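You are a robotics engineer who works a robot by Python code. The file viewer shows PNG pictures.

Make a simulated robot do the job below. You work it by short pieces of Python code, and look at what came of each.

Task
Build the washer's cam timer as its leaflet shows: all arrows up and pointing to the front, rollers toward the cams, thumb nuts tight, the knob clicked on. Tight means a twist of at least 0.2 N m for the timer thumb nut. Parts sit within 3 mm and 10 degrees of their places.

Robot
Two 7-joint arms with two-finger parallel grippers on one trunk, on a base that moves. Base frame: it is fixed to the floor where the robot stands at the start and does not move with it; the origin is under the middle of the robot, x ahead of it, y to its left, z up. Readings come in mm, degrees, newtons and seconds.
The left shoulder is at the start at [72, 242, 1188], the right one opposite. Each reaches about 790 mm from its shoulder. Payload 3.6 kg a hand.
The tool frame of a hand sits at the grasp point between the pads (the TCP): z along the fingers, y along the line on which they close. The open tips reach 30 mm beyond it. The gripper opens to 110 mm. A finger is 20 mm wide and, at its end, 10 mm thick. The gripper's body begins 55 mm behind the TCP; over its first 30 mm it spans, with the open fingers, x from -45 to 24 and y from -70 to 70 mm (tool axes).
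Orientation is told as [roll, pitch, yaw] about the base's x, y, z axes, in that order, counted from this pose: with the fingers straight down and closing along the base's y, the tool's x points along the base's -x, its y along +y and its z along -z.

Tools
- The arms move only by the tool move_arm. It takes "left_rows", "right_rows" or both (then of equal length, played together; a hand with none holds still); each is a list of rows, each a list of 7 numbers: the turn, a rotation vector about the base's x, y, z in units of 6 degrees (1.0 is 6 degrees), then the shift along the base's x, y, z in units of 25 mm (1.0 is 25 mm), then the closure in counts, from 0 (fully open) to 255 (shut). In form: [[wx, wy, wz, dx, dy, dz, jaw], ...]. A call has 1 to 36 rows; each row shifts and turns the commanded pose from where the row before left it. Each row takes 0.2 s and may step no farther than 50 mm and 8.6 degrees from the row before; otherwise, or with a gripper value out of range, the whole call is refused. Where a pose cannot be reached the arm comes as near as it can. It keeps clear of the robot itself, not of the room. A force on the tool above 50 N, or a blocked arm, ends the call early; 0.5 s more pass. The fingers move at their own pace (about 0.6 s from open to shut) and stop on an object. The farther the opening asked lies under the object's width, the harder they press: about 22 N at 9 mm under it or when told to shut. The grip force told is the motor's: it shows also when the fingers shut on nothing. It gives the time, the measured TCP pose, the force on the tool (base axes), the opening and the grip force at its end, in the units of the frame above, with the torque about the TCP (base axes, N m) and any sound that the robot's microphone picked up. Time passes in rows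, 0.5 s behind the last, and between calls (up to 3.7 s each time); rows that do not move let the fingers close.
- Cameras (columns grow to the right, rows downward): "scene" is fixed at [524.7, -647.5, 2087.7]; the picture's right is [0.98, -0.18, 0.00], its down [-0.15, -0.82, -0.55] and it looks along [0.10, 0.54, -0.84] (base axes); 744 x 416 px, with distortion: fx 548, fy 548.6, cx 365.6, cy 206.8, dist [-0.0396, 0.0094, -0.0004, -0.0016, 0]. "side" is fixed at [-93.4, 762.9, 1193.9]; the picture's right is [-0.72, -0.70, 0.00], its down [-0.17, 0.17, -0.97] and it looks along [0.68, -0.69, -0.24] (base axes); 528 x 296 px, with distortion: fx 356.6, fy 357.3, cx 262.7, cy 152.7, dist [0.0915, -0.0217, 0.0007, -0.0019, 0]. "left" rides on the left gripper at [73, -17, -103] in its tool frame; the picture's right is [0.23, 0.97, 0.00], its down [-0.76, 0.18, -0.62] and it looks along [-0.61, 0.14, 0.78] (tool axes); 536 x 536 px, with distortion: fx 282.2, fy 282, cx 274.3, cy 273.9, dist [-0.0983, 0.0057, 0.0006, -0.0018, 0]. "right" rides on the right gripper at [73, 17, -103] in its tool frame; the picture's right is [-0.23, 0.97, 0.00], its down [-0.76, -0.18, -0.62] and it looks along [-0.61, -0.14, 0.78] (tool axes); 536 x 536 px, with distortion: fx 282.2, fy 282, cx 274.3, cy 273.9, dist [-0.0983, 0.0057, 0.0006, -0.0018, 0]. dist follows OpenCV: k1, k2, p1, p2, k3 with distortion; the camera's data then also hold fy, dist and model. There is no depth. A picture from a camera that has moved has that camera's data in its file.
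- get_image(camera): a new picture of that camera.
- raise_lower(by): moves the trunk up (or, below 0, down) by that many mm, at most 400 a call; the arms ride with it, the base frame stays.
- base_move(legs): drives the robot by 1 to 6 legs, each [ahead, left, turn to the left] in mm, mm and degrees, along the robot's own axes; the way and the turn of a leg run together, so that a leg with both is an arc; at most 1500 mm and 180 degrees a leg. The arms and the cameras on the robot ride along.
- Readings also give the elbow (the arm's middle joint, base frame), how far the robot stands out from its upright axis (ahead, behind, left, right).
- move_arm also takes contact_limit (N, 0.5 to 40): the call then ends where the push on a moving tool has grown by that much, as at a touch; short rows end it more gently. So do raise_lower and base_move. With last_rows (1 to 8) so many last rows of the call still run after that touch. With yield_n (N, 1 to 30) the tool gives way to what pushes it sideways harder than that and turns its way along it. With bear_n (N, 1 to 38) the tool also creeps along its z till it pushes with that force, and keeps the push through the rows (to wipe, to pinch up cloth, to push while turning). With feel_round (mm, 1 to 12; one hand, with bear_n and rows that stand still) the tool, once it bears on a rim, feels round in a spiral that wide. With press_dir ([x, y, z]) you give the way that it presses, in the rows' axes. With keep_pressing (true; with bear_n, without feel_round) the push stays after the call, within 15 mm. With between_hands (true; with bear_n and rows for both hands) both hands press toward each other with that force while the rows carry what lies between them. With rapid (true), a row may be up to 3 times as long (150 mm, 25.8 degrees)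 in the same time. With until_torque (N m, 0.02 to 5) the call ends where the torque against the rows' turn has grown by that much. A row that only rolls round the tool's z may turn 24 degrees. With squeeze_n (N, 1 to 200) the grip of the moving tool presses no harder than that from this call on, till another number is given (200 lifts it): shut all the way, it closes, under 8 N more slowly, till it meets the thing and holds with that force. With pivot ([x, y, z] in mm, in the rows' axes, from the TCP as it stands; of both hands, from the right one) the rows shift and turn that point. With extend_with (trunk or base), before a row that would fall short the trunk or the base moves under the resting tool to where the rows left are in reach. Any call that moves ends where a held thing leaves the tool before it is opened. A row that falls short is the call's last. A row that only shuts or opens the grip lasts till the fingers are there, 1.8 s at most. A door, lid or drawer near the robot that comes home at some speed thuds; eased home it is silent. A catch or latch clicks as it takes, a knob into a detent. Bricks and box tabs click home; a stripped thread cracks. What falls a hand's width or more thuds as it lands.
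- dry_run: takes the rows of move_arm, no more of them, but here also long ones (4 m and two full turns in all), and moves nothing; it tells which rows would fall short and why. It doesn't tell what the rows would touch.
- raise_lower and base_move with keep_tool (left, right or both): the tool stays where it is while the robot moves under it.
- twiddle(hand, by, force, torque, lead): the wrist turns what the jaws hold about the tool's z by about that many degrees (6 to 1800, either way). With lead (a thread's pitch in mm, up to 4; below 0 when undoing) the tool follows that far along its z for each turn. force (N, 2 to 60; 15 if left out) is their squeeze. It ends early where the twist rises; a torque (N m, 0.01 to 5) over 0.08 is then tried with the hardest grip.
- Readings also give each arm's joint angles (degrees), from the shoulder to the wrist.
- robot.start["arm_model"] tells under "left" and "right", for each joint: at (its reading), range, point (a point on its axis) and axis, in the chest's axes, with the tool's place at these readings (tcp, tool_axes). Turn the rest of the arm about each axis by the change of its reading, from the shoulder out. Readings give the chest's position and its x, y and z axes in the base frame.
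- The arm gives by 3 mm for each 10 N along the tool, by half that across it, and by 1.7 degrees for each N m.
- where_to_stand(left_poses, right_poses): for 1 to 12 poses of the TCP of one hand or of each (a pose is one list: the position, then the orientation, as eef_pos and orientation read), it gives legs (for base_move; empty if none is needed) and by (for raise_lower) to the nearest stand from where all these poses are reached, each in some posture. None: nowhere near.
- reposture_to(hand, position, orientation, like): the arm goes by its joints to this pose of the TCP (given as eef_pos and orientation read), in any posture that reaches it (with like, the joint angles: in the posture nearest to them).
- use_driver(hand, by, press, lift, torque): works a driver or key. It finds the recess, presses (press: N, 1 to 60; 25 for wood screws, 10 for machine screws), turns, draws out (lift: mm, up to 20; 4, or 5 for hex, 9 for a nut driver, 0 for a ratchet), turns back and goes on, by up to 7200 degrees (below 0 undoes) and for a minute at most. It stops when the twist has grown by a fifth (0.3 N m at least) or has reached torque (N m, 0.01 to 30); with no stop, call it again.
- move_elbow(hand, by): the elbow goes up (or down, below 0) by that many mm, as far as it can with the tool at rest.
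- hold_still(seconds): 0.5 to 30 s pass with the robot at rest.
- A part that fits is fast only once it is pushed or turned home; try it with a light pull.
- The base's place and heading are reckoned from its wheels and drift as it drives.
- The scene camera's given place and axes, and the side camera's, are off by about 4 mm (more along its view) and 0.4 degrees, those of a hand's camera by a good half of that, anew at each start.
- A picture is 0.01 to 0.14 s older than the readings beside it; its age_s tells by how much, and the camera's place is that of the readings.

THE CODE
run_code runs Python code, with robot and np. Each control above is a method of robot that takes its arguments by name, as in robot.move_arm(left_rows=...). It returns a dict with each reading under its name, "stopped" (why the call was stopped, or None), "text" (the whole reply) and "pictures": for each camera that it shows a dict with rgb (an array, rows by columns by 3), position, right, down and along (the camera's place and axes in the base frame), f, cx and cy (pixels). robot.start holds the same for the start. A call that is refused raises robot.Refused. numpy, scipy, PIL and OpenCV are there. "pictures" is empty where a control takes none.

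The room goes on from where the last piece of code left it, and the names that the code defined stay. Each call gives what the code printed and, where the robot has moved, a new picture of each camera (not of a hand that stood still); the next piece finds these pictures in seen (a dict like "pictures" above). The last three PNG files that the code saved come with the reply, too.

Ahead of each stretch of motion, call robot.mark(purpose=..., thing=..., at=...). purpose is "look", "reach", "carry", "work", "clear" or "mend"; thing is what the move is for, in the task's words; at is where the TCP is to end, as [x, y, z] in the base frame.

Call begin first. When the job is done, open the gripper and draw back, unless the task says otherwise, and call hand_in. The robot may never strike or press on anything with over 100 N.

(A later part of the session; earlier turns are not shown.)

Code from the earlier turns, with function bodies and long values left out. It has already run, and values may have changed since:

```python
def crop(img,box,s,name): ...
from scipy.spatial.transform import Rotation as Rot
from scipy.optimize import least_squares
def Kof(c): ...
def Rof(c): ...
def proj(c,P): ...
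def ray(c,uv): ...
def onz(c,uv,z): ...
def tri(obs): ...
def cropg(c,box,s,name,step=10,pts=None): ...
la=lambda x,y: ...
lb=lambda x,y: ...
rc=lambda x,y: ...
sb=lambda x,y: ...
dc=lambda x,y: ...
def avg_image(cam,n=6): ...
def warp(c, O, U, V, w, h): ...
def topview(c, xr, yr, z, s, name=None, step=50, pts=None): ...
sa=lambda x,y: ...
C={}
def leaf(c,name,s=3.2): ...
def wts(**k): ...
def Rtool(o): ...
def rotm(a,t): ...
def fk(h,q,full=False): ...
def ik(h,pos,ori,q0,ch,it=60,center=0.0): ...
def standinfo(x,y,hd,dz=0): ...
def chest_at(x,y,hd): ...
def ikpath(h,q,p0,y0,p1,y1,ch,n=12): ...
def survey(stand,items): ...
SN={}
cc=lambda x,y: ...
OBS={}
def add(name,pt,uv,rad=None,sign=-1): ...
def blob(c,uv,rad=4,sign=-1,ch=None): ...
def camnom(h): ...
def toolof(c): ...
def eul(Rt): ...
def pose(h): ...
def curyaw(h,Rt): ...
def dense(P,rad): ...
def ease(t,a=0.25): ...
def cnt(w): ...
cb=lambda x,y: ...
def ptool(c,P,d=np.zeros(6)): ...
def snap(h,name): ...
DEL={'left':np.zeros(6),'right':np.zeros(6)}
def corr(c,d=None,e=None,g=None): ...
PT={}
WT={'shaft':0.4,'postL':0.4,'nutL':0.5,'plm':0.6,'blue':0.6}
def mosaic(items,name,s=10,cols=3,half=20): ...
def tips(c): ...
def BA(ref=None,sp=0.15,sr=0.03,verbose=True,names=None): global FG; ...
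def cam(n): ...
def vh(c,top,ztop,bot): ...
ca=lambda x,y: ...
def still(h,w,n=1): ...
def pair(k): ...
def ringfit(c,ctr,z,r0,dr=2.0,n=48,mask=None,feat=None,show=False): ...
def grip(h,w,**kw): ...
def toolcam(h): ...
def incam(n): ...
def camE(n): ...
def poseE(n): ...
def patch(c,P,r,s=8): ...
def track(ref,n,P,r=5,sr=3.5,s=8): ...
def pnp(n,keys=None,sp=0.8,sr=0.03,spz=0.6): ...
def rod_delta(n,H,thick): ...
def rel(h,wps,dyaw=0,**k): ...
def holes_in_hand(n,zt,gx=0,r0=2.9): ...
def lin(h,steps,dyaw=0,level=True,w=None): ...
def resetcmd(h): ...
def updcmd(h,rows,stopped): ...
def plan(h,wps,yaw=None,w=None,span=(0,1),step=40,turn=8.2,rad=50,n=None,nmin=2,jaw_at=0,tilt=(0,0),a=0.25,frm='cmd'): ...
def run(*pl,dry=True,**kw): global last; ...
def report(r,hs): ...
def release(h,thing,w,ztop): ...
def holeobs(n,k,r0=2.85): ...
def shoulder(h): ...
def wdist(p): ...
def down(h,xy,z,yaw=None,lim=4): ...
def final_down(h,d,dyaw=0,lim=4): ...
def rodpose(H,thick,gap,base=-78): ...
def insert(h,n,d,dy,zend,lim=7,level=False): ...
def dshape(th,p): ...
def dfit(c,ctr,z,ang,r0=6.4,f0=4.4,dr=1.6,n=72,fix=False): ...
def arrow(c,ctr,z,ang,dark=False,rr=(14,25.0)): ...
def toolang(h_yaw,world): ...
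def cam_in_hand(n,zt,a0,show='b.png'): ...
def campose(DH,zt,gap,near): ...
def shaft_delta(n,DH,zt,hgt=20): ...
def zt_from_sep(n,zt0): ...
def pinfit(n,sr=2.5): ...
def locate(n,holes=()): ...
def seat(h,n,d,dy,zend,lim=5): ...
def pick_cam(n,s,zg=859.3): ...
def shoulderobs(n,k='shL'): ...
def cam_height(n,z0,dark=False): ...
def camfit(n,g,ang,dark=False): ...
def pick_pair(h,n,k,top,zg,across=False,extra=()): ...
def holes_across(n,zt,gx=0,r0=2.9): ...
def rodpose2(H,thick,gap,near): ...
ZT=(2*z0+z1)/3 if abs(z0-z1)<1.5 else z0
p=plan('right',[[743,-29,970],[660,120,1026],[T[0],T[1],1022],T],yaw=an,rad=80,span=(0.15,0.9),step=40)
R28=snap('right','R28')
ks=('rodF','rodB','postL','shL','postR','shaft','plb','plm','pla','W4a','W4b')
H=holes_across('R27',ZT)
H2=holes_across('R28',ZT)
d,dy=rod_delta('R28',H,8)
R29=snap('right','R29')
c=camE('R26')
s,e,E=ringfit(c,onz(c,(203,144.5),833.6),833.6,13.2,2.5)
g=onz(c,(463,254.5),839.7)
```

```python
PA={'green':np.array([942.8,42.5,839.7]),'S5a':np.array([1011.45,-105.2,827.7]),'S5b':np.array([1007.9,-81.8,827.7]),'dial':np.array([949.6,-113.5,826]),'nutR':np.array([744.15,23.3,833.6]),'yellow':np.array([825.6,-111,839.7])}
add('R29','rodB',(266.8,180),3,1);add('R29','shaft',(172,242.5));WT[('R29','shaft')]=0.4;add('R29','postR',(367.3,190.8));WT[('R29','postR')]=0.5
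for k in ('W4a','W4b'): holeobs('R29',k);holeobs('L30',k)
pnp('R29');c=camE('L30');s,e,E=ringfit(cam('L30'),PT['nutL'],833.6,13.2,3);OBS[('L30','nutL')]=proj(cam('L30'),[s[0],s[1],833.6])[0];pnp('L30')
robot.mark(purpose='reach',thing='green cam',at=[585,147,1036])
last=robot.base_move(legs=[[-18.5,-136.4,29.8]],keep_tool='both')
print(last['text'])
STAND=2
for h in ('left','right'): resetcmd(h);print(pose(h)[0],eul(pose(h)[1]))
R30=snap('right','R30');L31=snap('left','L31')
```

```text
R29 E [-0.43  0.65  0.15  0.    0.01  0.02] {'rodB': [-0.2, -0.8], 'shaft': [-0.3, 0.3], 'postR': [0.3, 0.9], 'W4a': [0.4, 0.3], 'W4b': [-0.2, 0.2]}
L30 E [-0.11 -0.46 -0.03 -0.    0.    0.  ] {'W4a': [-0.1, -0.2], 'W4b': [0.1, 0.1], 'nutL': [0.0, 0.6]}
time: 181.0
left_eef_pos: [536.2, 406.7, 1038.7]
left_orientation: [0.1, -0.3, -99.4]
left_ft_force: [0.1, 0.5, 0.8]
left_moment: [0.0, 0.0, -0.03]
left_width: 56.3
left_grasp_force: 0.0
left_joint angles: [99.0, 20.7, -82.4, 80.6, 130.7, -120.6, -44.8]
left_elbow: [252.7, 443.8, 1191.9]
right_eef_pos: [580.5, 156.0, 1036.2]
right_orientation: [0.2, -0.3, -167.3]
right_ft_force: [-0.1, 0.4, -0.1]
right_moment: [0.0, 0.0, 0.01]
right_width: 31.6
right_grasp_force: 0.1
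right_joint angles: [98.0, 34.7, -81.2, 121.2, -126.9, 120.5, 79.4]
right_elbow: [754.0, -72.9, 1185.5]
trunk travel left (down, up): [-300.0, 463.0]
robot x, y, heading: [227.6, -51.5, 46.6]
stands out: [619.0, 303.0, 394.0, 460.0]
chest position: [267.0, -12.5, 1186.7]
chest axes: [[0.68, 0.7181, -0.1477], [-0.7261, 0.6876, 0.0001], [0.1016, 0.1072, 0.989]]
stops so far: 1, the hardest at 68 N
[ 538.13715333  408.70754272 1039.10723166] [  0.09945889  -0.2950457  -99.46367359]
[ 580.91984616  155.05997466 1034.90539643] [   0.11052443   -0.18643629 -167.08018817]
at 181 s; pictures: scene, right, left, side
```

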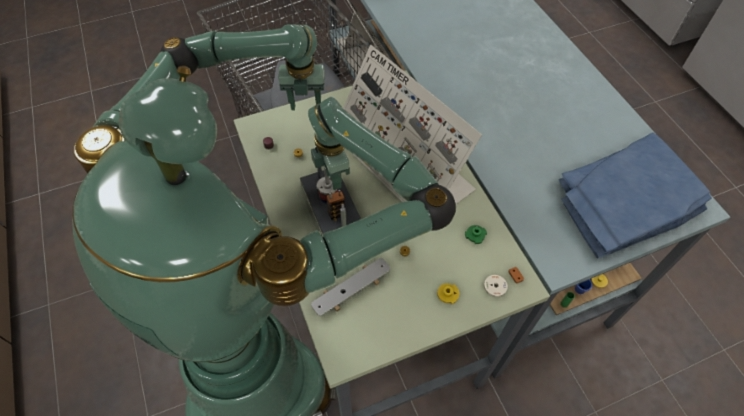

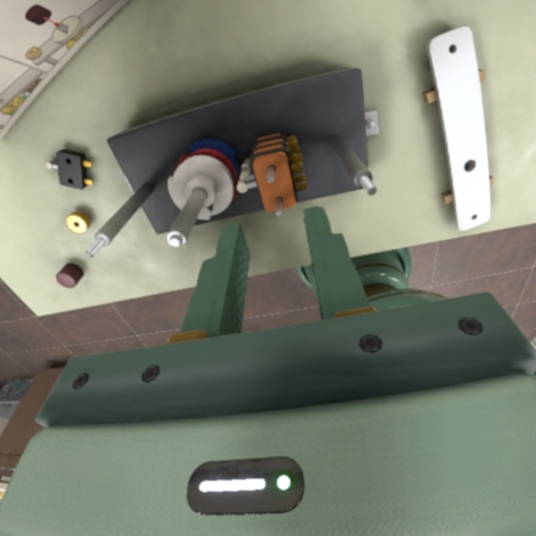

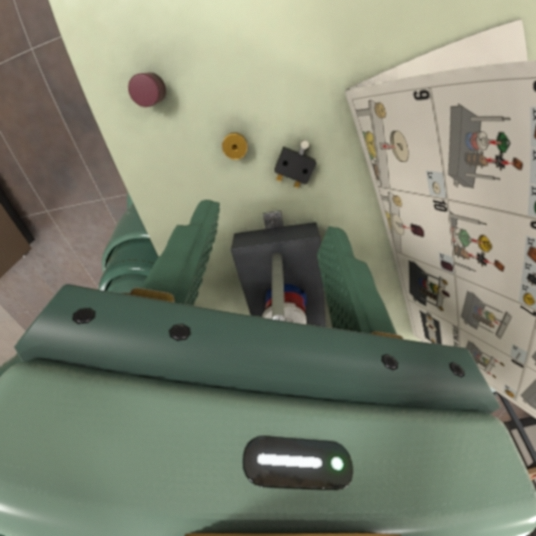

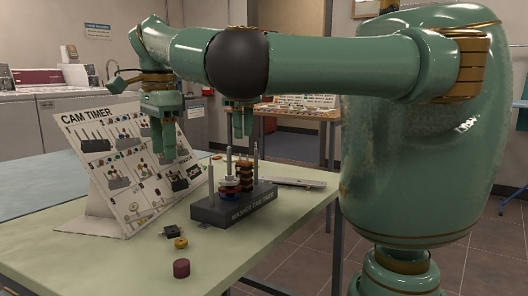

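```python
for k,r_ in (('W4a',7),('W4b',7),('pla',7),('plm',10),('plb',7),('shaft',6),('postR',4),('postL',4),('rodB',4),('nutL',15)):
    uv,dd,pk=track('R29','R30',k,r_,sr=13);print(k,dd.round(2),round(pk,2))
    if pk>0.9: OBS[('R30',k)]=uv;OBS.setdefault(('R29',k),proj(camE('R29'),PT[k])[0]) if False else None
for k,r_ in (('W4a',7),('W4b',7),('nutL',15)):
    uv,dd,pk=track('L30','L31',k,r_,sr=13);print(k,dd.round(2),round(pk,2));OBS[('L31',k)]=uv
o_=np.array([580,150,900.])
def Gapply(g,P): return (Rot.from_rotvec(np.radians(g[3:])).as_matrix()@(np.array(P)-o_))+o_+g[:3]
def f(x):
    g=x[:6];r=[]
    for j,n in enumerate(('R30','L31')):
        ks=[p for (m,p) in OBS if m==n];e=x[6+6*j:12+6*j]
        r+= [((proj(corr(SN[n],e=e),[Gapply(g,PT[k]) for k in ks])-np.array([OBS[(n,k)] for k in ks]))/0.2).ravel(), e/np.array([.7,.7,.6,.03,.03,.03])]
    r.append(g/np.array([20,20,0.4,0.05,0.05,2]));return np.concatenate(r)
s=least_squares(f,np.zeros(18));G2=s.x[:6];print(G2.round(2),s.x[6:].round(2),np.sqrt((s.fun**2).mean()))
```

```text
W4a [-5.69  4.32] 0.95
W4b [-6.24  4.19] 0.95
pla [1.77 4.75] 0.99
plm [1.1  5.43] 1.0
plb [-0.07  6.96] 1.0
shaft [-3.15  4.77] 0.94
postR [-1.56  5.81] 0.99
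postL [3.03 9.66] 0.63
rodB [-2.22  5.36] 0.93
nutL [-5.49  2.74] 0.89
W4a [-5.7   7.06] 0.96
W4b [-6.46  6.99] 0.97
nutL [-6.49  5.92] 0.95
[-2.57  6.16 -0.2  -0.01 -0.02  0.9 ] [ 0.05  0.95  0.57  0.01  0.01 -0.   -0.05 -0.95 -0.13 -0.01  0.   -0.  ] 0.6745206922661382
at 181 s; pictures: none, as the robot has not moved
```

```python
PT1=dict(PT)
for k in list(PT): PT[k]=Gapply(G2,PT[k])
for k in PA: PT[k]=Gapply(G2,PA[k])
FRONT=192.15+G2[5]
pnp('R30');pnp('L31')
LF={k:Gapply(G2,v+[-1.5,3,0]) for k,v in C.items()}
uu,vv=np.meshgrid(np.linspace(0,1,40),np.linspace(0,1,30));uu=uu.reshape(-1,1);vv=vv.reshape(-1,1)
LFP=(LF['TL']*(1-uu)+LF['TR']*uu)*(1-vv)+(LF['BL']*(1-uu)+LF['BR']*uu)*vv
def handballs(P,yaw,h,w=50):
    Rt=Rtool([0,0,yaw]);s=-1 if h=='left' else 1
    B=[([0,y,-72],26) for y in (-52,-25,0,25,52)]+[([-28,0,-80],20),([-35,0,-115],25)]+[([0,0,-z],48) for z in (120,150)]+[([0,0,-190],62)]+[([80,s*19,-110],20),([55,s*13,-135],14)]
    B+=[([0,sg*(w/2+7),z],12) for sg in(-1,1) for z in (20,0,-20,-40)]
    return np.array([P+Rt@np.array(b[0],float) for b in B]),np.array([b[1] for b in B])
def leafclear(p):
    out=[]
    for P,y in zip(p['P'],p['Y']):
        c,r=handballs(P,y,p['h']);out.append((np.linalg.norm(c[:,None]-LFP[None],axis=2).min(1)-r).min())
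    return int(min(out))
m=PT['green'];print(m)
robot.mark(purpose='reach',thing='green cam',at=[m[0],m[1],884])
p=plan('right',[[720,50,1045],[m[0]-15,m[1]-20,1000],[m[0],m[1],925],[m[0],m[1],884]],yaw=-195,w=46,rad=100,span=(0.1,0.7),step=44)
print(p['n'],wdist(p),leafclear(p),np.c_[p['P'],p['Y']].round(0).tolist())
print(robot.dry_run(right_rows=p['rows'])['text'])
```

```text
R30 E [-0.01  1.01  0.59  0.   -0.    0.  ] {'W4a': [-0.1, 0.2], 'W4b': [-0.0, -0.3], 'pla': [0.1, 0.0], 'plm': [-0.1, 0.0], 'plb': [-0.1, -0.1], 'shaft': [0.1, -0.2], 'postR': [0.2, -0.3], 'rodB': [-0.1, 0.2]}
L31 E [-0.07 -0.92 -0.01 -0.    0.   -0.  ] {'W4a': [-0.3, -0.1], 'W4b': [0.2, 0.2], 'nutL': [0.1, -0.0]}
[941.90517578  54.38125591 839.65980351]
15 (334, 544) 36 [[581.0, 155.0, 1035.0, -167.0], [586.0, 152.0, 1035.0, -167.0], [599.0, 141.0, 1036.0, -167.0], [622.0, 124.0, 1038.0, -170.0], [654.0, 100.0, 1040.0, -174.0], [692.0, 78.0, 1040.0, -177.0], [731.0, 61.0, 1038.0, -181.0], [772.0, 49.0, 1032.0, -185.0], [814.0, 43.0, 1024.0, -188.0], [856.0, 40.0, 1015.0, -192.0], [897.0, 39.0, 1000.0, -195.0], [930.0, 42.0, 973.0, -195.0], [939.0, 50.0, 936.0, -195.0], [942.0, 54.0, 907.0, -195.0], [942.0, 54.0, 890.0, -195.0], [942.0, 54.0, 884.0, -195.0]]
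every row is in reach
at 181 s; pictures: scene, side
```

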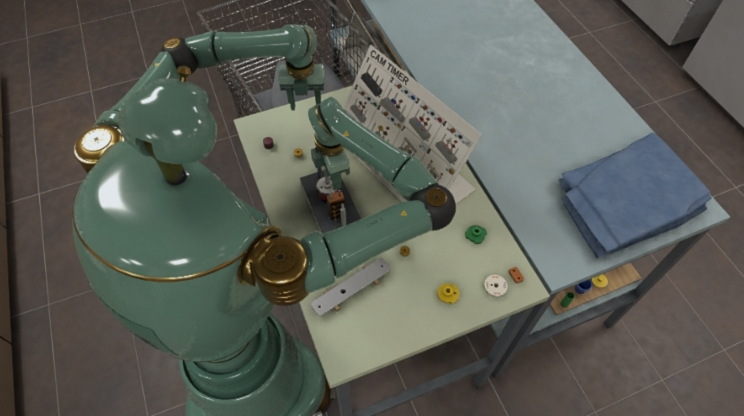

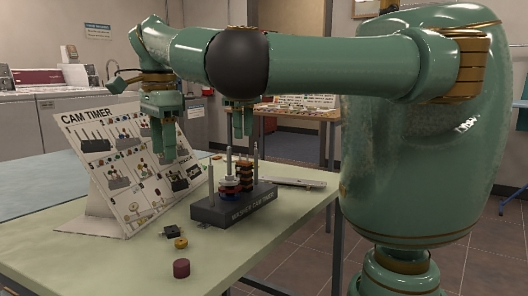

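```python
run(p,dry=False);R31=snap('right','R31')
s,ar=camfit('R31',m,66)
```

```text
t 184.3 stopped: None
  ["right joints allow a turn about the tool's z of: [140.0, -220.0]"]
  right [942.31  54.75 884.13] [  0.06  -0.04 164.8 ] F [-0.4, -0.2, 0.1] M [0.01, 0.0, 0.01] w 45.8 g 0.1 q [  83.   52.  -84.   62. -125.   96.   43.] elb [ 760. -170. 1129.] 
  err vs cmd [0.41 0.37 0.13] [-0.05  0.05 -0.2 ]
D [941.93  54.59   6.21  69.92   4.3 ] 0.05 arrow [69.  17.9]
at 184 s; pictures: scene, right, side, b.png, a.png
```

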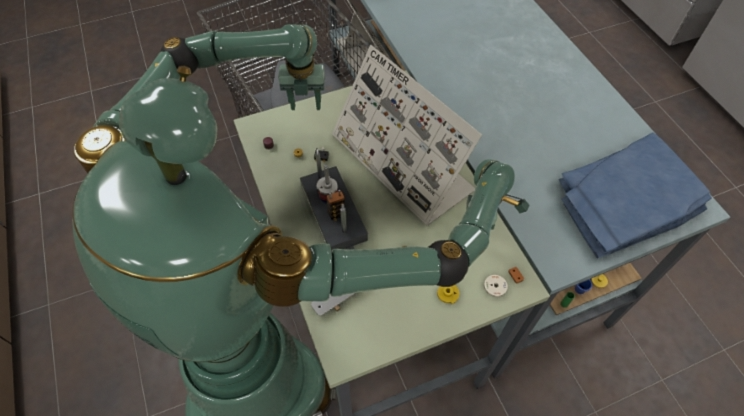

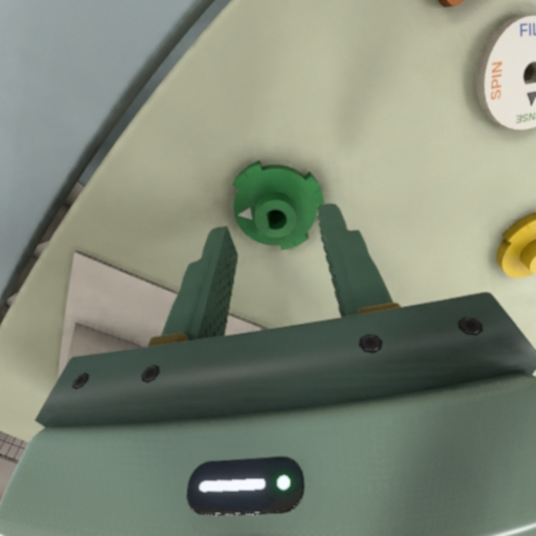

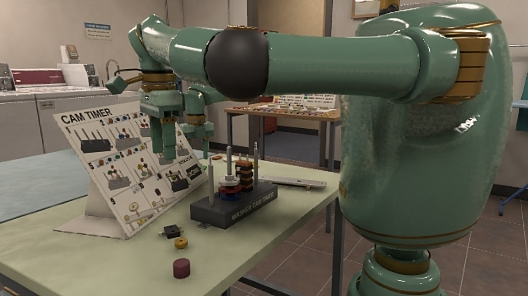

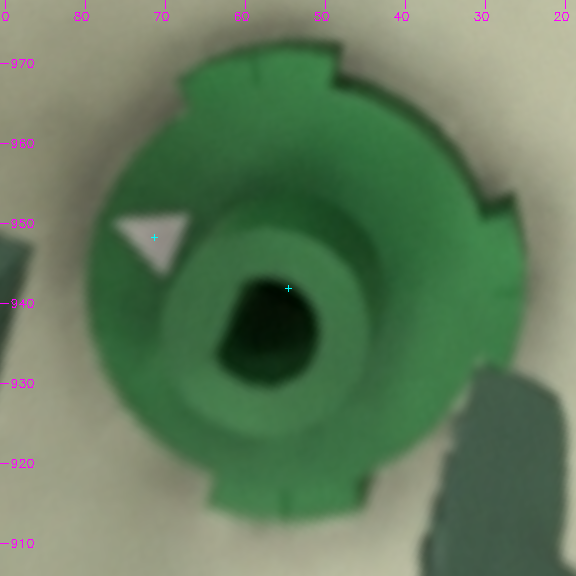

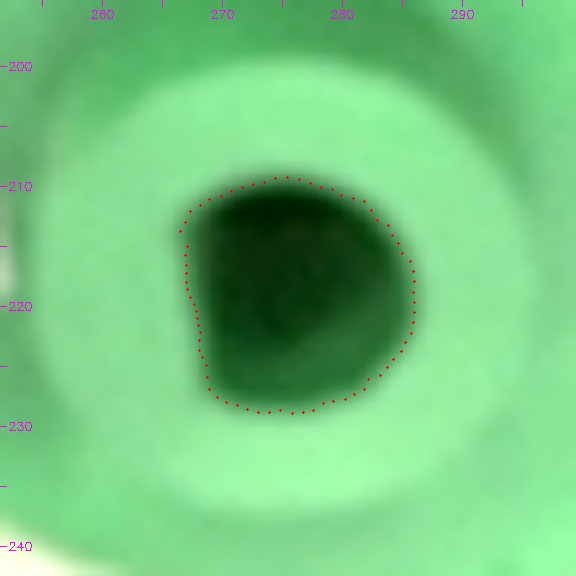

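```python
ZT=pick_cam('R31',s)
R32=snap('right','R32')
a0=toolang(eul(pose('right')[1])[2],69.5)
DH=cam_in_hand('R32',ZT,a0);print('expected',a0,ZT)
assert abs(DH[3]-a0)<4; DH[3]=(DH[3]+a0)/2
T,yw=campose(DH,ZT,5,-70);print(T,yw)
robot.mark(purpose='carry',thing='green cam',at=[T[0],T[1],960])
p=plan('right',[[941,53,925],[925,30,1010],[720,70,1064],[T[0],T[1],1060],T],yaw=yw,rad=90,span=(0.14,0.95),step=44,turn=8.45)
print(p['n'],wdist(p),leafclear(p),np.c_[p['P'],p['Y']].round(0).tolist())
def handclear(p):
    o='left' if p['h']=='right' else 'right';po,Ro=pose(o);c2,r2=handballs(po,eul(Ro)[2],o);out=[]
    for P,y in zip(p['P'],p['Y']):
        c,r=handballs(P,y,p['h']);out.append((np.linalg.norm(c[:,None]-c2[None],axis=2)-r[:,None]-r2[None]).min())
    return int(min(out))
print(handclear(p))
```

```text
t 186.2 stopped: None
  ["right joints allow a turn about the tool's z of: [140.0, -220.0]"]
  right [942.7   54.83 859.47] [ -0.04  -0.05 164.72] F [-0.5, 0.1, -0.5] M [0.0, 0.01, -0.02] w 45.8 g 0.0 q [  80.   50.  -83.   60. -124.   92.   44.] elb [ 762. -164. 1115.] 
  err vs cmd [0.97 0.42 0.24] [ 0.08  0.01 -0.19]
t 186.8 stopped: None
  ["right joints allow a turn about the tool's z of: [140.0, -220.0]"]
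  right [942.74  54.36 859.49] [ -0.    -0.07 164.73] F [-0.7, 0.7, 0.5] M [0.02, 0.02, 0.03] w 22.9 g 22.0 q [  80.   50.  -83.   60. -124.   92.   44.] elb [ 763. -164. 1117.] [0.17, -0.09, 0.23]
  err vs cmd [ 0.69 -0.19  0.17] [ 0.02  0.03 -0.11]
D [  0.06   0.18   6.18 -84.02   4.46] 0.05 expected -84.7706527580849 19.719630029708014
[ 567.56825851  216.35887925 1037.39660663] -71.34261806356977
22 (362, 550) 33 [[942.0, 55.0, 859.0, -195.0], [942.0, 54.0, 862.0, -195.0], [942.0, 54.0, 872.0, -195.0], [942.0, 54.0, 888.0, -195.0], [940.0, 52.0, 910.0, -194.0], [938.0, 48.0, 938.0, -190.0], [932.0, 41.0, 970.0, -182.0], [914.0, 37.0, 999.0, -174.0], [884.0, 39.0, 1017.0, -166.0], [852.0, 44.0, 1029.0, -158.0], [819.0, 51.0, 1038.0, -150.0], [786.0, 58.0, 1046.0, -141.0], [754.0, 68.0, 1053.0, -133.0], [723.0, 83.0, 1058.0, -125.0], [693.0, 101.0, 1061.0, -117.0], [666.0, 122.0, 1062.0, -109.0], [641.0, 146.0, 1062.0, -100.0], [616.0, 170.0, 1061.0, -92.0], [596.0, 189.0, 1059.0, -84.0], [580.0, 204.0, 1055.0, -77.0], [570.0, 214.0, 1049.0, -73.0], [568.0, 216.0, 1041.0, -71.0], [568.0, 216.0, 1037.0, -71.0]]
36
at 187 s; pictures: scene, right, side, b.png
```

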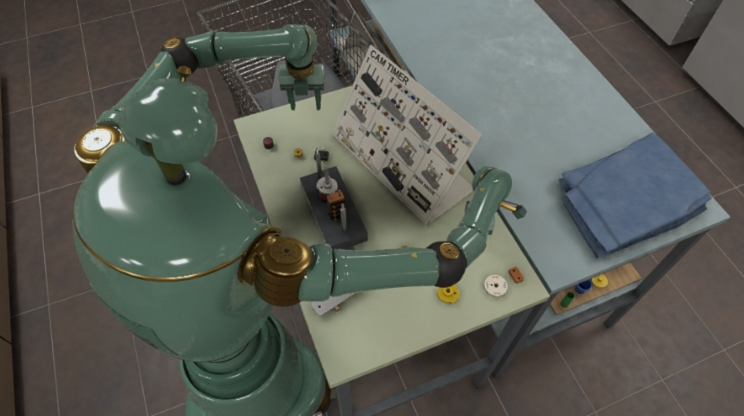

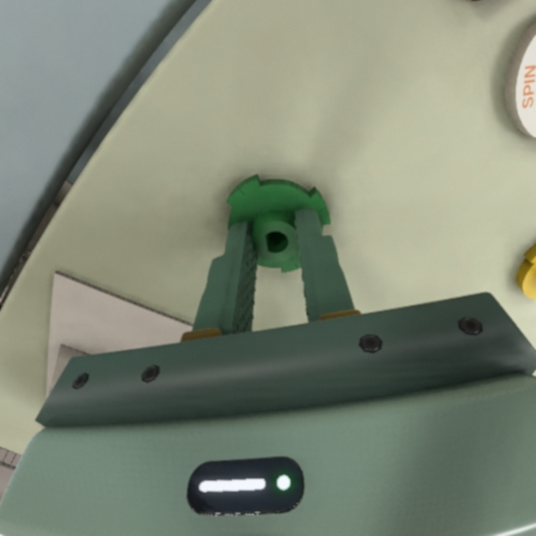

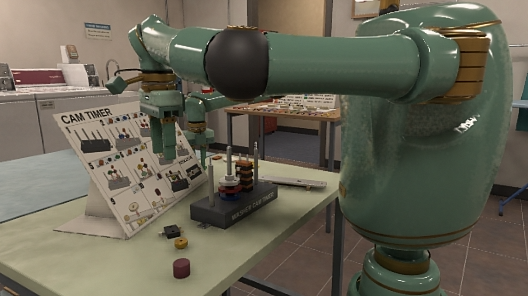

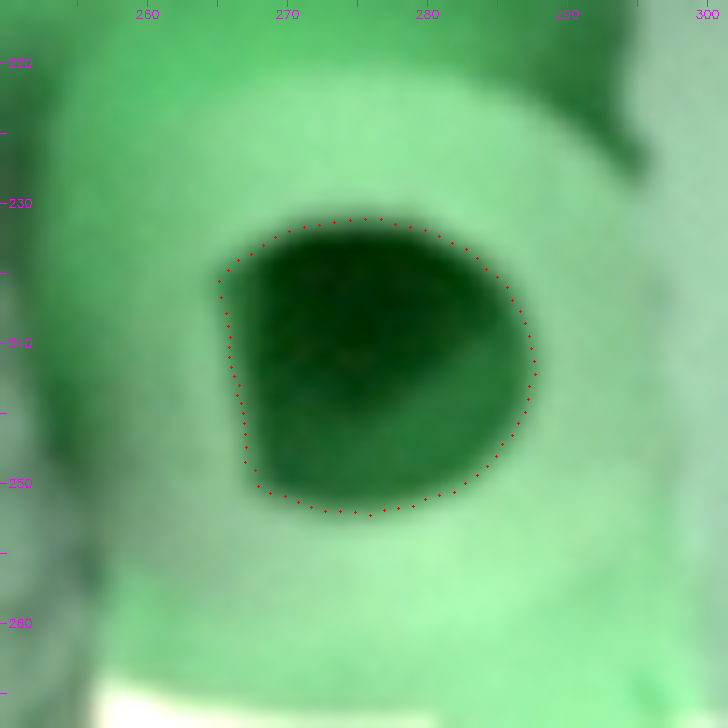

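```python
run(p);R33=snap('right','R33')
shoulderobs('R33')
c=cam('R33');ks=('rodF','rodB','postL','postR','shaft','plb','nutR','plm')
pnp('R33');c=camE('R33')
cropg(R33,(180,20,420,320),4,'a.png',pts=[proj(c,PT[k])[0] for k in ks])
DH2=cam_in_hand('R33',ZT,DH[3],None)
d,dy=shaft_delta('R33',DH,ZT)
```

```text
t 191.5 stopped: None
  ["right joints allow a turn about the tool's z of: [210.0, -160.0]"]
  right [ 565.32  216.05 1037.6 ] [ -0.08   0.02 -71.19] F [-0.3, -0.1, 0.7] M [0.0, 0.01, 0.0] w 22.9 g 21.7 q [ 106.   24.  -90.  109. -118.  110.  -13.] elb [ 734.  -20. 1224.] 
  err vs cmd [-2.24 -0.31  0.2 ] [-0.01  0.08  0.15]
shL [550.42 284.54   6.11] 0.06
R33 E [ 1.68  0.   -0.03 -0.   -0.   -0.  ] {'shL': [0.1, 0.0]}
D [  0.09   0.11   6.21 -84.91   4.42] 0.05 delta [ 0.62  0.31 -5.18] dyaw -0.15 true TCP [ 567.    216.05 1037.57]
at 192 s; pictures: scene, right, side, a.png
```

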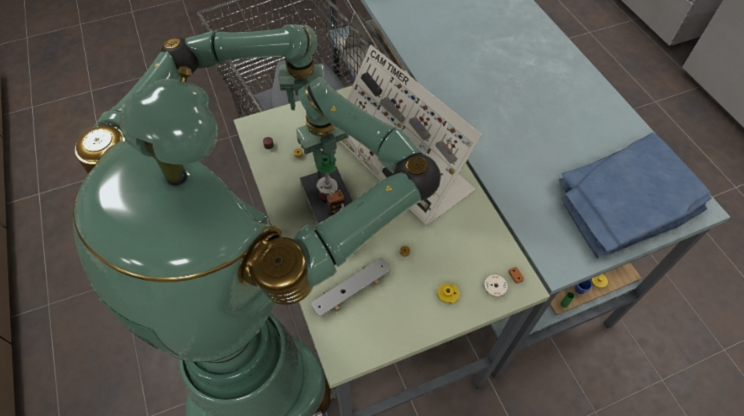

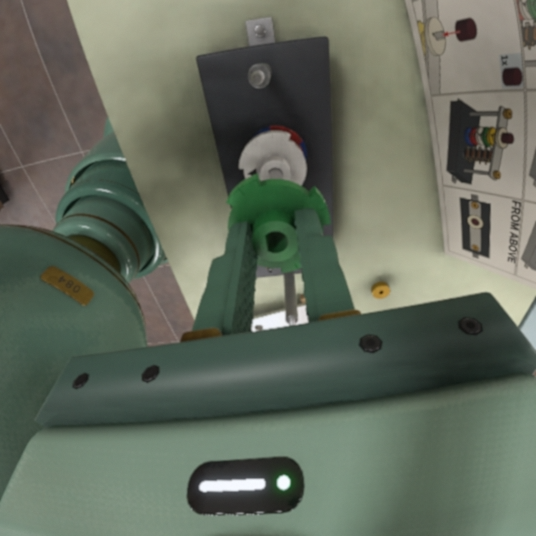

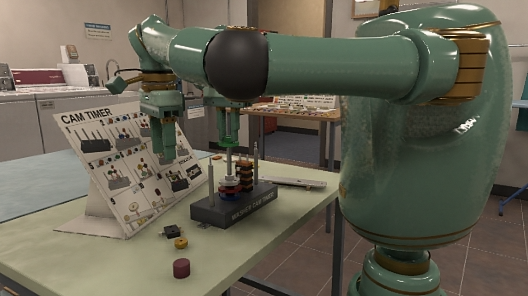

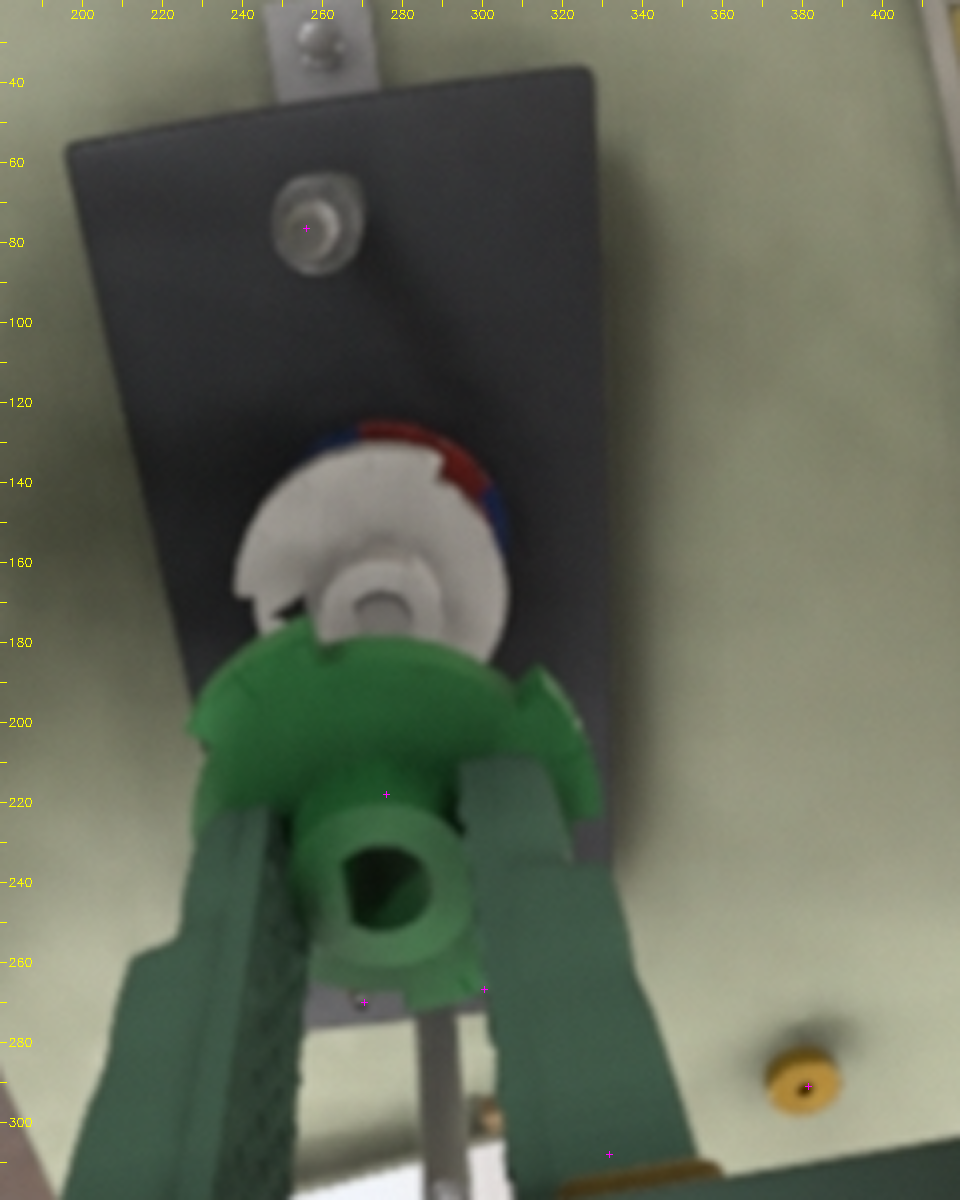

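```python
add('R33','rodF',(269.7,269.5),3,1);WT[('R33','rodF')]=0.7;pnp('R33');d,dy=shaft_delta('R33',DH,ZT)
seat('right','R33',d,dy,919.7+20+ZT+1.0,lim=7)
release('right','green cam',36,1036)
R34=snap('right','R34');cropg(R34,(180,40,400,300),3,'a.png')
cropg(robot.get_image(camera='side')['pictures']['side'],(170,130,310,240),6,'c.png')
```

```text
R33 E [ 1.8   0.01  0.89 -0.   -0.    0.01] {'shL': [-0.1, -0.1], 'rodF': [0.5, 0.4]}
delta [ 0.5   0.31 -6.09] dyaw -0.16 true TCP [ 567.12  216.06 1038.49]
t 195.9 stopped: None
  ["right joints allow a turn about the tool's z of: [200.0, -170.0]"]
  right [566.87 216.25 959.18] [ -0.14  -0.19 -71.24] F [-1.1, -5.0, 1.7] M [-0.08, 0.04, 0.02] w 22.9 g 22.0 q [  98.   24.  -95.  108. -124.  103.  -10.] elb [ 733.  -21. 1176.] 
  err vs cmd [-0.64 -0.33 -0.19] [-0.22  0.05  0.22]
t 198.1 stopped: None
  ["right joints allow a turn about the tool's z of: [210.0, -160.0]"]
  right [ 567.38  217.24 1037.14] [  0.03   0.28 -71.25] F [0.4, 0.8, -0.2] M [-0.01, 0.01, 0.02] w 35.7 g 0.1 q [ 107.   24.  -91.  109. -117.  109.  -13.] elb [ 733.  -22. 1227.] 
  err vs cmd [-0.01  0.72  1.14] [0.32 0.03 0.17]
at 198 s; pictures: scene, right, side, a.png, c.png
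```

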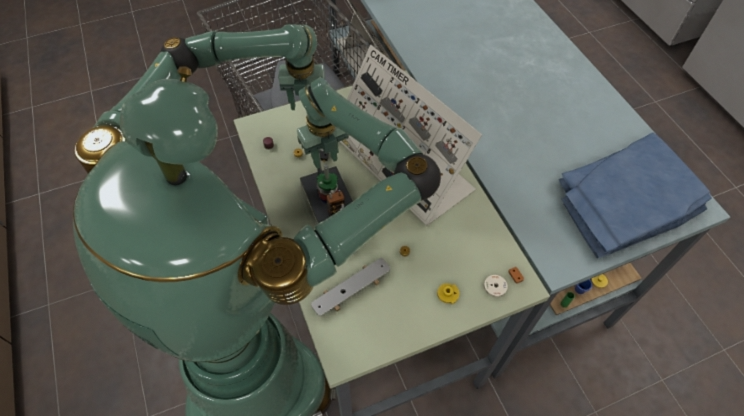

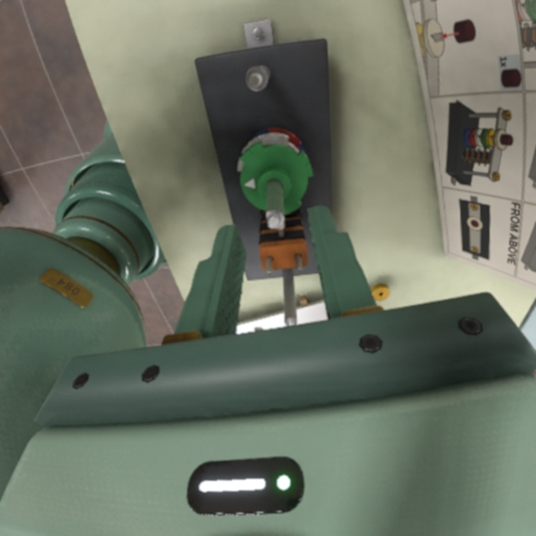

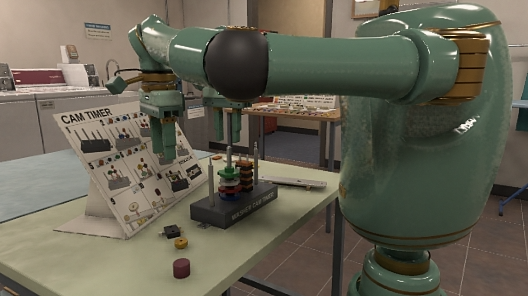

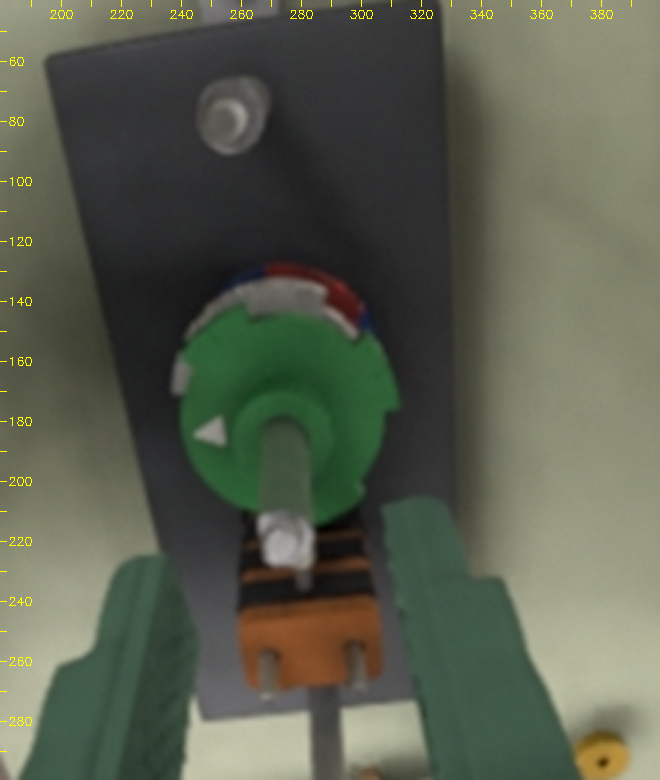

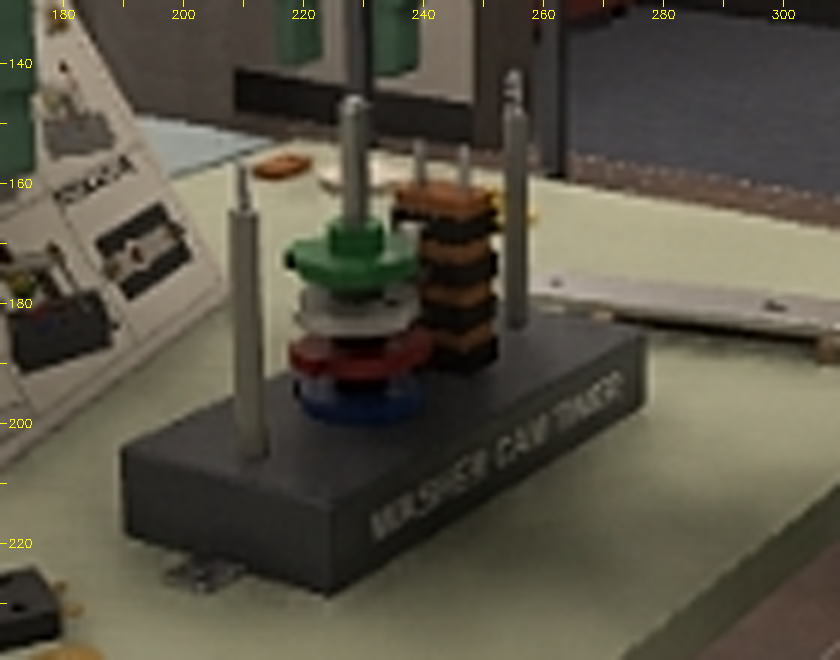

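```python
m=PT['yellow'];print(m)
robot.mark(purpose='reach',thing='yellow cam',at=[m[0],m[1],884])
p=plan('right',[[640,125,1050],[m[0],m[1],1010],[m[0],m[1],884]],yaw=-12,w=46,rad=110,span=(0.15,0.85),step=44)
print(p['n'],wdist(p),leafclear(p),handclear(p))
run(p);R35=snap('right','R35')
s,ar=camfit('R35',m,-14,True)
```

```text
[ 827.14205285 -100.94908745  839.65267247]
16 (328, 398) 153 36
t 201.7 stopped: None
  ["right joints allow a turn about the tool's z of: [290.0, -50.0]"]
  right [ 827.29 -103.49  882.5 ] [ -0.05   0.17 -12.14] F [-1.0, 0.2, -0.5] M [0.01, -0.01, 0.02] w 46.1 g 0.1 q [ 102.   88. -114.  110. -121.   84. -121.] elb [ 709. -348. 1173.] 
  err vs cmd [ 0.15 -2.54 -1.5 ] [-0.01  0.17 -0.14]
D [ 825.52 -102.55    6.26  -15.26    4.34] 0.05 arrow [-14.3  20.2]
at 202 s; pictures: scene, right, side, b.png, a.png
```

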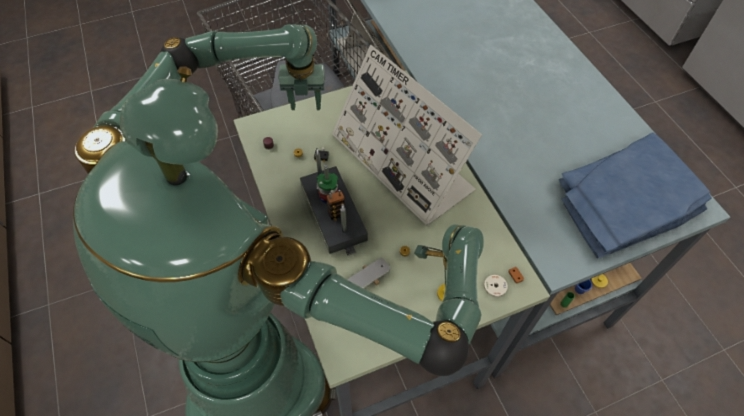

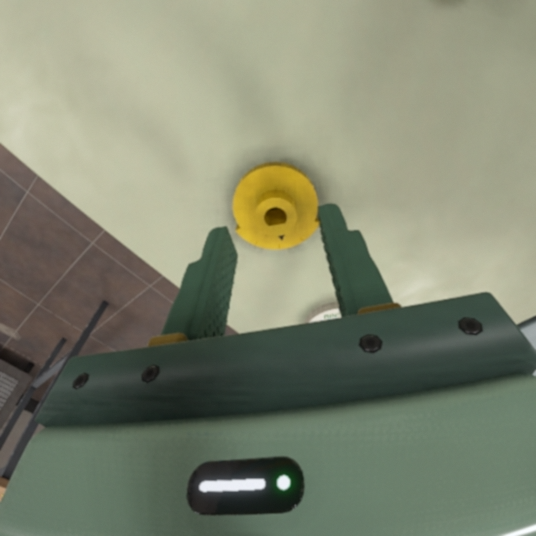

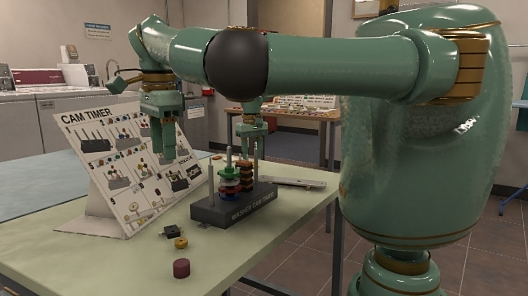

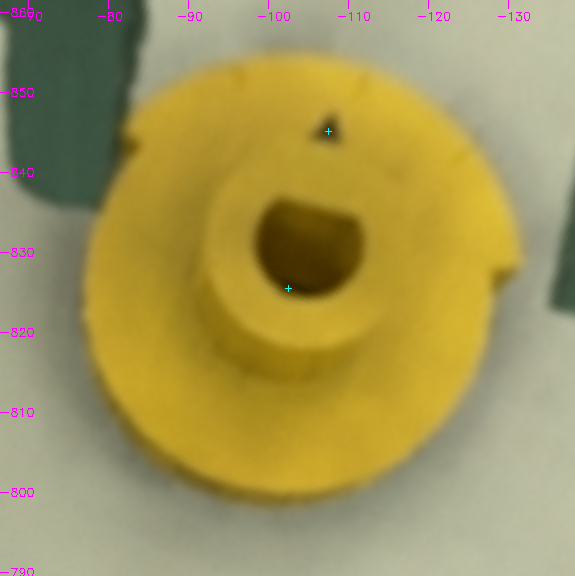

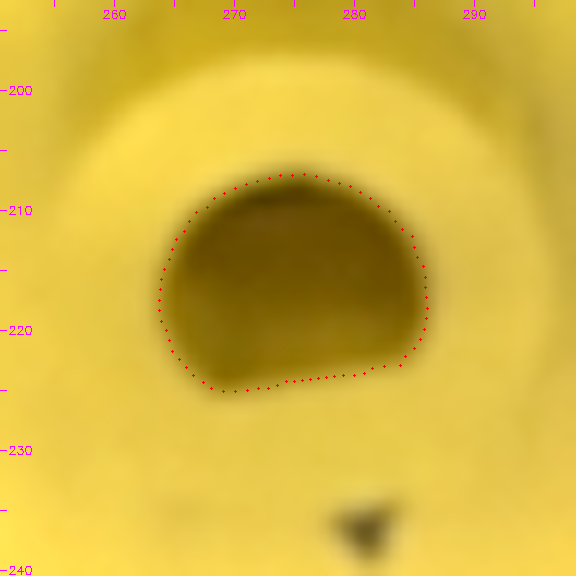

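```python
ZT=pick_cam('R35',s)
R36=snap('right','R36')
a0=toolang(eul(pose('right')[1])[2],-14.9);a0+=360*(a0<0)
DH=cam_in_hand('R36',ZT,a0);print('expected',a0,ZT)
assert abs(DH[3]-a0)<4; DH[3]=(DH[3]+a0)/2
T,yw=campose(DH,ZT,5,-164);print(T,yw)
robot.mark(purpose='carry',thing='yellow cam',at=[T[0],T[1],980])
p=plan('right',[[824,-100,980],[670,90,1064],[T[0],T[1],1060],T],yaw=yw,rad=100,span=(0.04,0.97),step=44,turn=8.45)
print(p['n'],wdist(p),leafclear(p),handclear(p));assert leafclear(p)>30 and handclear(p)>25
run(p);R37=snap('right','R37')
c=cam('R37');ks=('shL','postL','postR','rodB','rodF','W4a')
print({k:proj(c,PT[k])[0].round(1).tolist() for k in ks+('plb','plm','W4b')})
mosaic([(R37,proj(c,PT[k])[0],proj(c,PT[k])[0]) for k in ks],'a.png',s=12,half=14)
```

```text
t 203.5 stopped: None
  ["right joints allow a turn about the tool's z of: [290.0, -50.0]"]
  right [ 826.17 -100.45  860.05] [ -0.04   0.13 -12.11] F [0.3, 0.7, 1.0] M [0.01, -0.02, 0.02] w 46.1 g 0.0 q [  99.   86. -115.  109. -120.   78. -119.] elb [ 713. -338. 1172.] 
  err vs cmd [ 0.79 -0.08 -0.54] [-0.01  0.11 -0.09]
t 204.1 stopped: None
  ["right joints allow a turn about the tool's z of: [290.0, -50.0]"]
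  right [ 826.19 -100.57  860.  ] [ -0.06   0.17 -12.11] F [0.0, 0.3, 0.3] M [-0.02, -0.03, 0.03] w 23.1 g 22.1 q [  99.   86. -115.  109. -120.   78. -119.] elb [ 713. -338. 1172.] [0.33, -0.13, 0.16]
  err vs cmd [ 0.7  -0.18 -0.52] [-0.02  0.14 -0.08]
D [ -0.03   0.12   6.29 182.57   4.39] 0.05 expected 182.78758928906223 20.081028030966422
[ 567.71135488  216.59853109 1037.75800463] -164.26644058095675
23 (328, 399) 145 65
t 209.2 stopped: None
  ["right joints allow a turn about the tool's z of: [120.0, -250.0]"]
  right [ 566.24  218.23 1036.99] [   0.12    0.06 -164.08] F [-1.1, -1.0, -0.3] M [0.05, -0.01, 0.0] w 23.1 g 21.8 q [ 104.   24.  -87.  108. -122.  114.   77.] elb [ 732.  -19. 1210.] 
  err vs cmd [-1.47  1.63 -0.76] [-0.1  -0.09  0.19]
{'shL': [177.2, 213.7], 'postL': [169.0, 228.0], 'postR': [476.4, 179.1], 'rodB': [371.0, 160.8], 'rodF': [370.9, 196.3], 'W4a': [115.5, 135.0], 'plb': [513.7, 56.5], 'plm': [515.7, 168.2], 'W4b': [114.4, 157.0]}
at 209 s; pictures: scene, right, side, b.png, a.png
```

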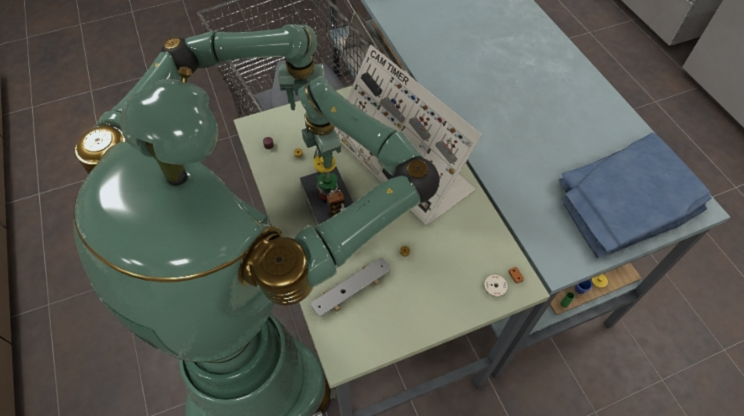

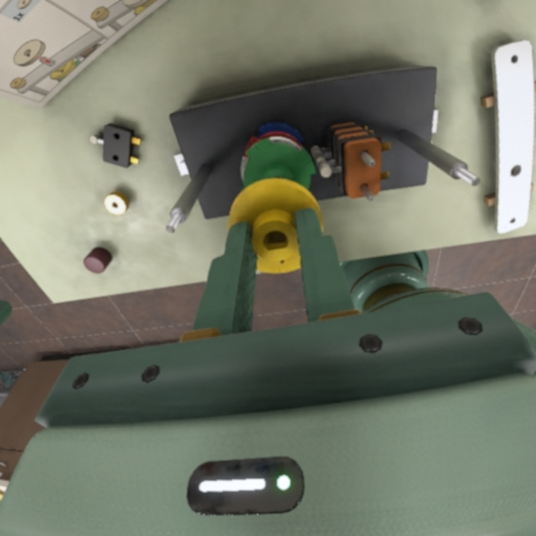

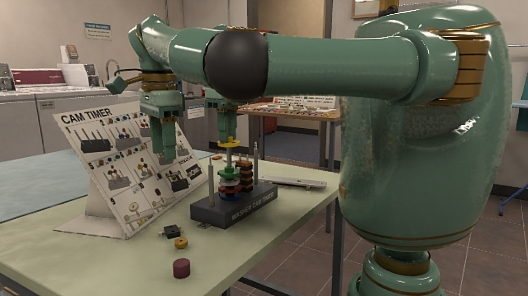

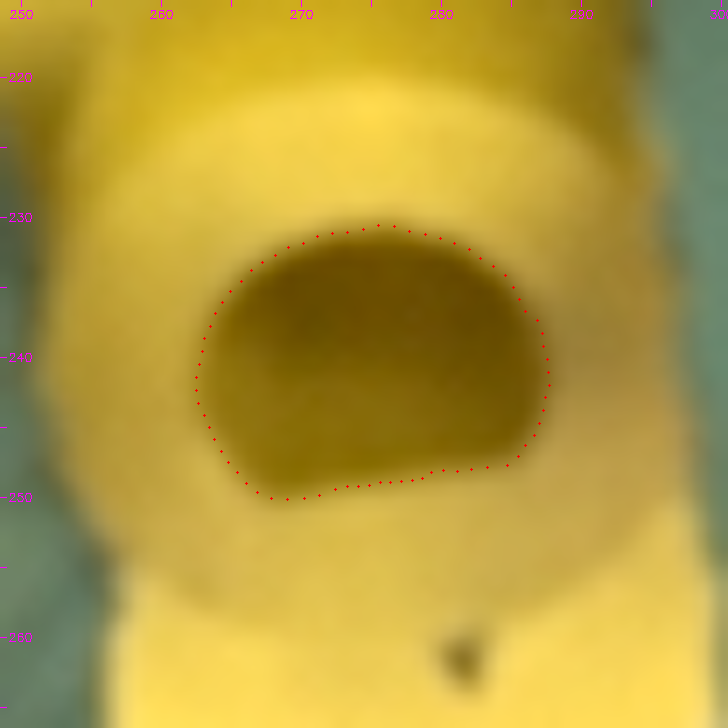

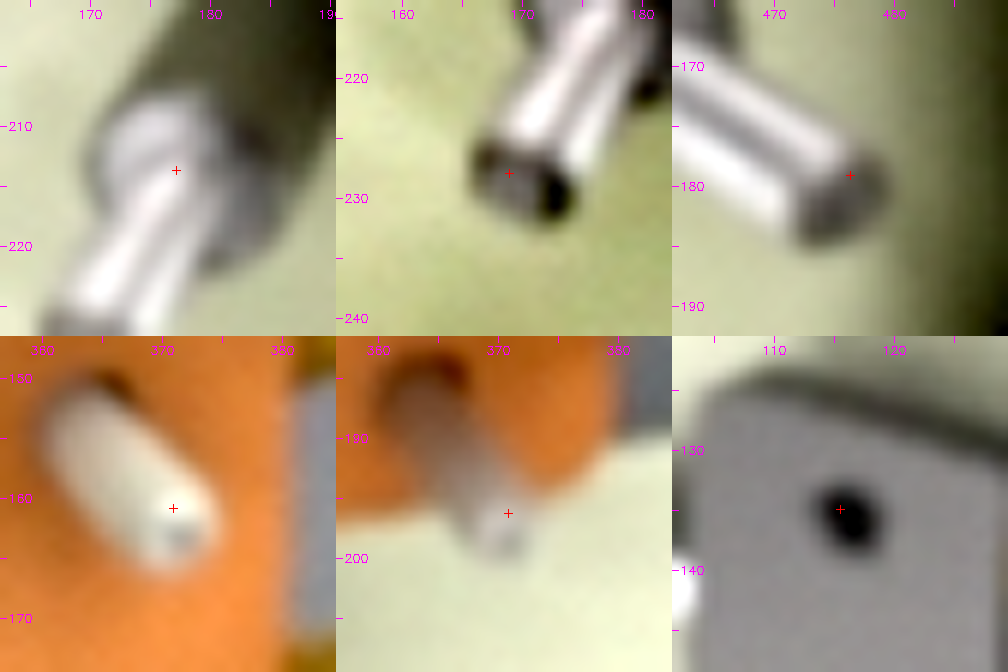

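```python
for k,uv,w in (('postL',(170,229),.5),('postR',(475.7,181),.6),('rodB',(371.3,162.8),.5),('rodF',(370.5,198),.4),('shL',(178,214.5),.4)):
    add('R37',k,uv);WT[('R37',k)]=w
for k in ('W4a','W4b'): holeobs('R37',k)
for k,r_ in (('pla',7),('plm',10),('plb',7)):
    uv,dd,pk=track('R30','R37',k,r_);print(k,dd.round(2),round(pk,2));OBS[('R37',k)]=uv
pnp('R37',spz=1.0);d,dy=shaft_delta('R37',DH,ZT)
```

```text
pla [-1.73 -0.62] 1.0
plm [-1.64 -0.64] 1.0
plb [-1.43 -0.77] 1.0
R37 E [1.05 0.37 0.22 0.03 0.   0.07] {'postL': [-0.1, 0.1], 'postR': [0.3, 0.0], 'rodB': [-0.1, -0.2], 'rodF': [0.5, -0.2], 'shL': [0.1, 0.3], 'W4a': [-0.1, 0.2], 'W4b': [0.1, 0.2], 'pla': [-0.0, -0.2], 'plm': [-0.0, -0.2], 'plb': [-0.1, -0.2]}
delta [ 0.36 -1.96 -4.45] dyaw -0.26 true TCP [ 567.29  218.6  1037.21]
at 209 s; pictures: none, as the robot has not moved
```

```python
seat('right','R37',d,dy,939.7+20+ZT+1.0,lim=7)
release('right','yellow cam',36,1036)
R38=snap('right','R38');cropg(R38,(180,100,420,300),3,'a.png')
m,an=pair('S5');print(m,an)
robot.mark(purpose='reach',thing='fifth spacer',at=[m[0],m[1],872])
p=plan('right',[[680,110,1048],[m[0]-10,m[1]+3,975],[m[0],m[1],872]],yaw=an-270,w=58,rad=110,span=(0.15,0.85),step=45)
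print(p['n'],wdist(p),leafclear(p),handclear(p));assert leafclear(p)>30 and wdist(p)[1]<592
run(p);R39=snap('right','R39');cropg(R39,(170,140,400,320),4,'b.png')
```

```text
t 212.5 stopped: None
  ["right joints allow a turn about the tool's z of: [110.0, -260.0]"]
  right [567.52 215.73 982.08] [   0.02    0.09 -164.48] F [-1.7, 0.5, 0.4] M [0.03, 0.02, 0.01] w 23.1 g 22.2 q [  97.   25.  -90.  110. -127.  109.   81.] elb [ 735.  -20. 1177.] 
  err vs cmd [-0.38  0.91  0.84] [ 0.01 -0.08  0.02]
t 213.8 stopped: None
  ["right joints allow a turn about the tool's z of: [120.0, -250.0]"]
  right [ 567.44  216.1  1036.81] [  -0.02   -0.   -164.58] F [-0.3, -0.3, -1.5] M [-0.06, -0.01, -0.01] w 36.2 g 0.1 q [ 104.   24.  -87.  109. -122.  114.   78.] elb [ 734.  -21. 1207.] 
  err vs cmd [-0.42  1.18  0.81] [ 0.03  0.03 -0.08]
[1010.92239243  -80.54921353  827.71585737] 99.53070961919062
19 (362, 573) 95 69
t 217.9 stopped: None
  ["right joints allow a turn about the tool's z of: [170.0, -170.0]"]
  right [1011.6   -80.55  870.05] [   0.05   -0.21 -170.49] F [-0.5, 0.2, -0.2] M [-0.01, 0.0, -0.01] w 57.9 g 0.1 q [  85.   59.  -94.   46. -110.   88.   -2.] elb [ 763. -209. 1137.] 
  err vs cmd [ 0.68 -0.   -1.95] [-0.08  0.2  -0.02]
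at 218 s; pictures: scene, right, side, a.png, b.png
```

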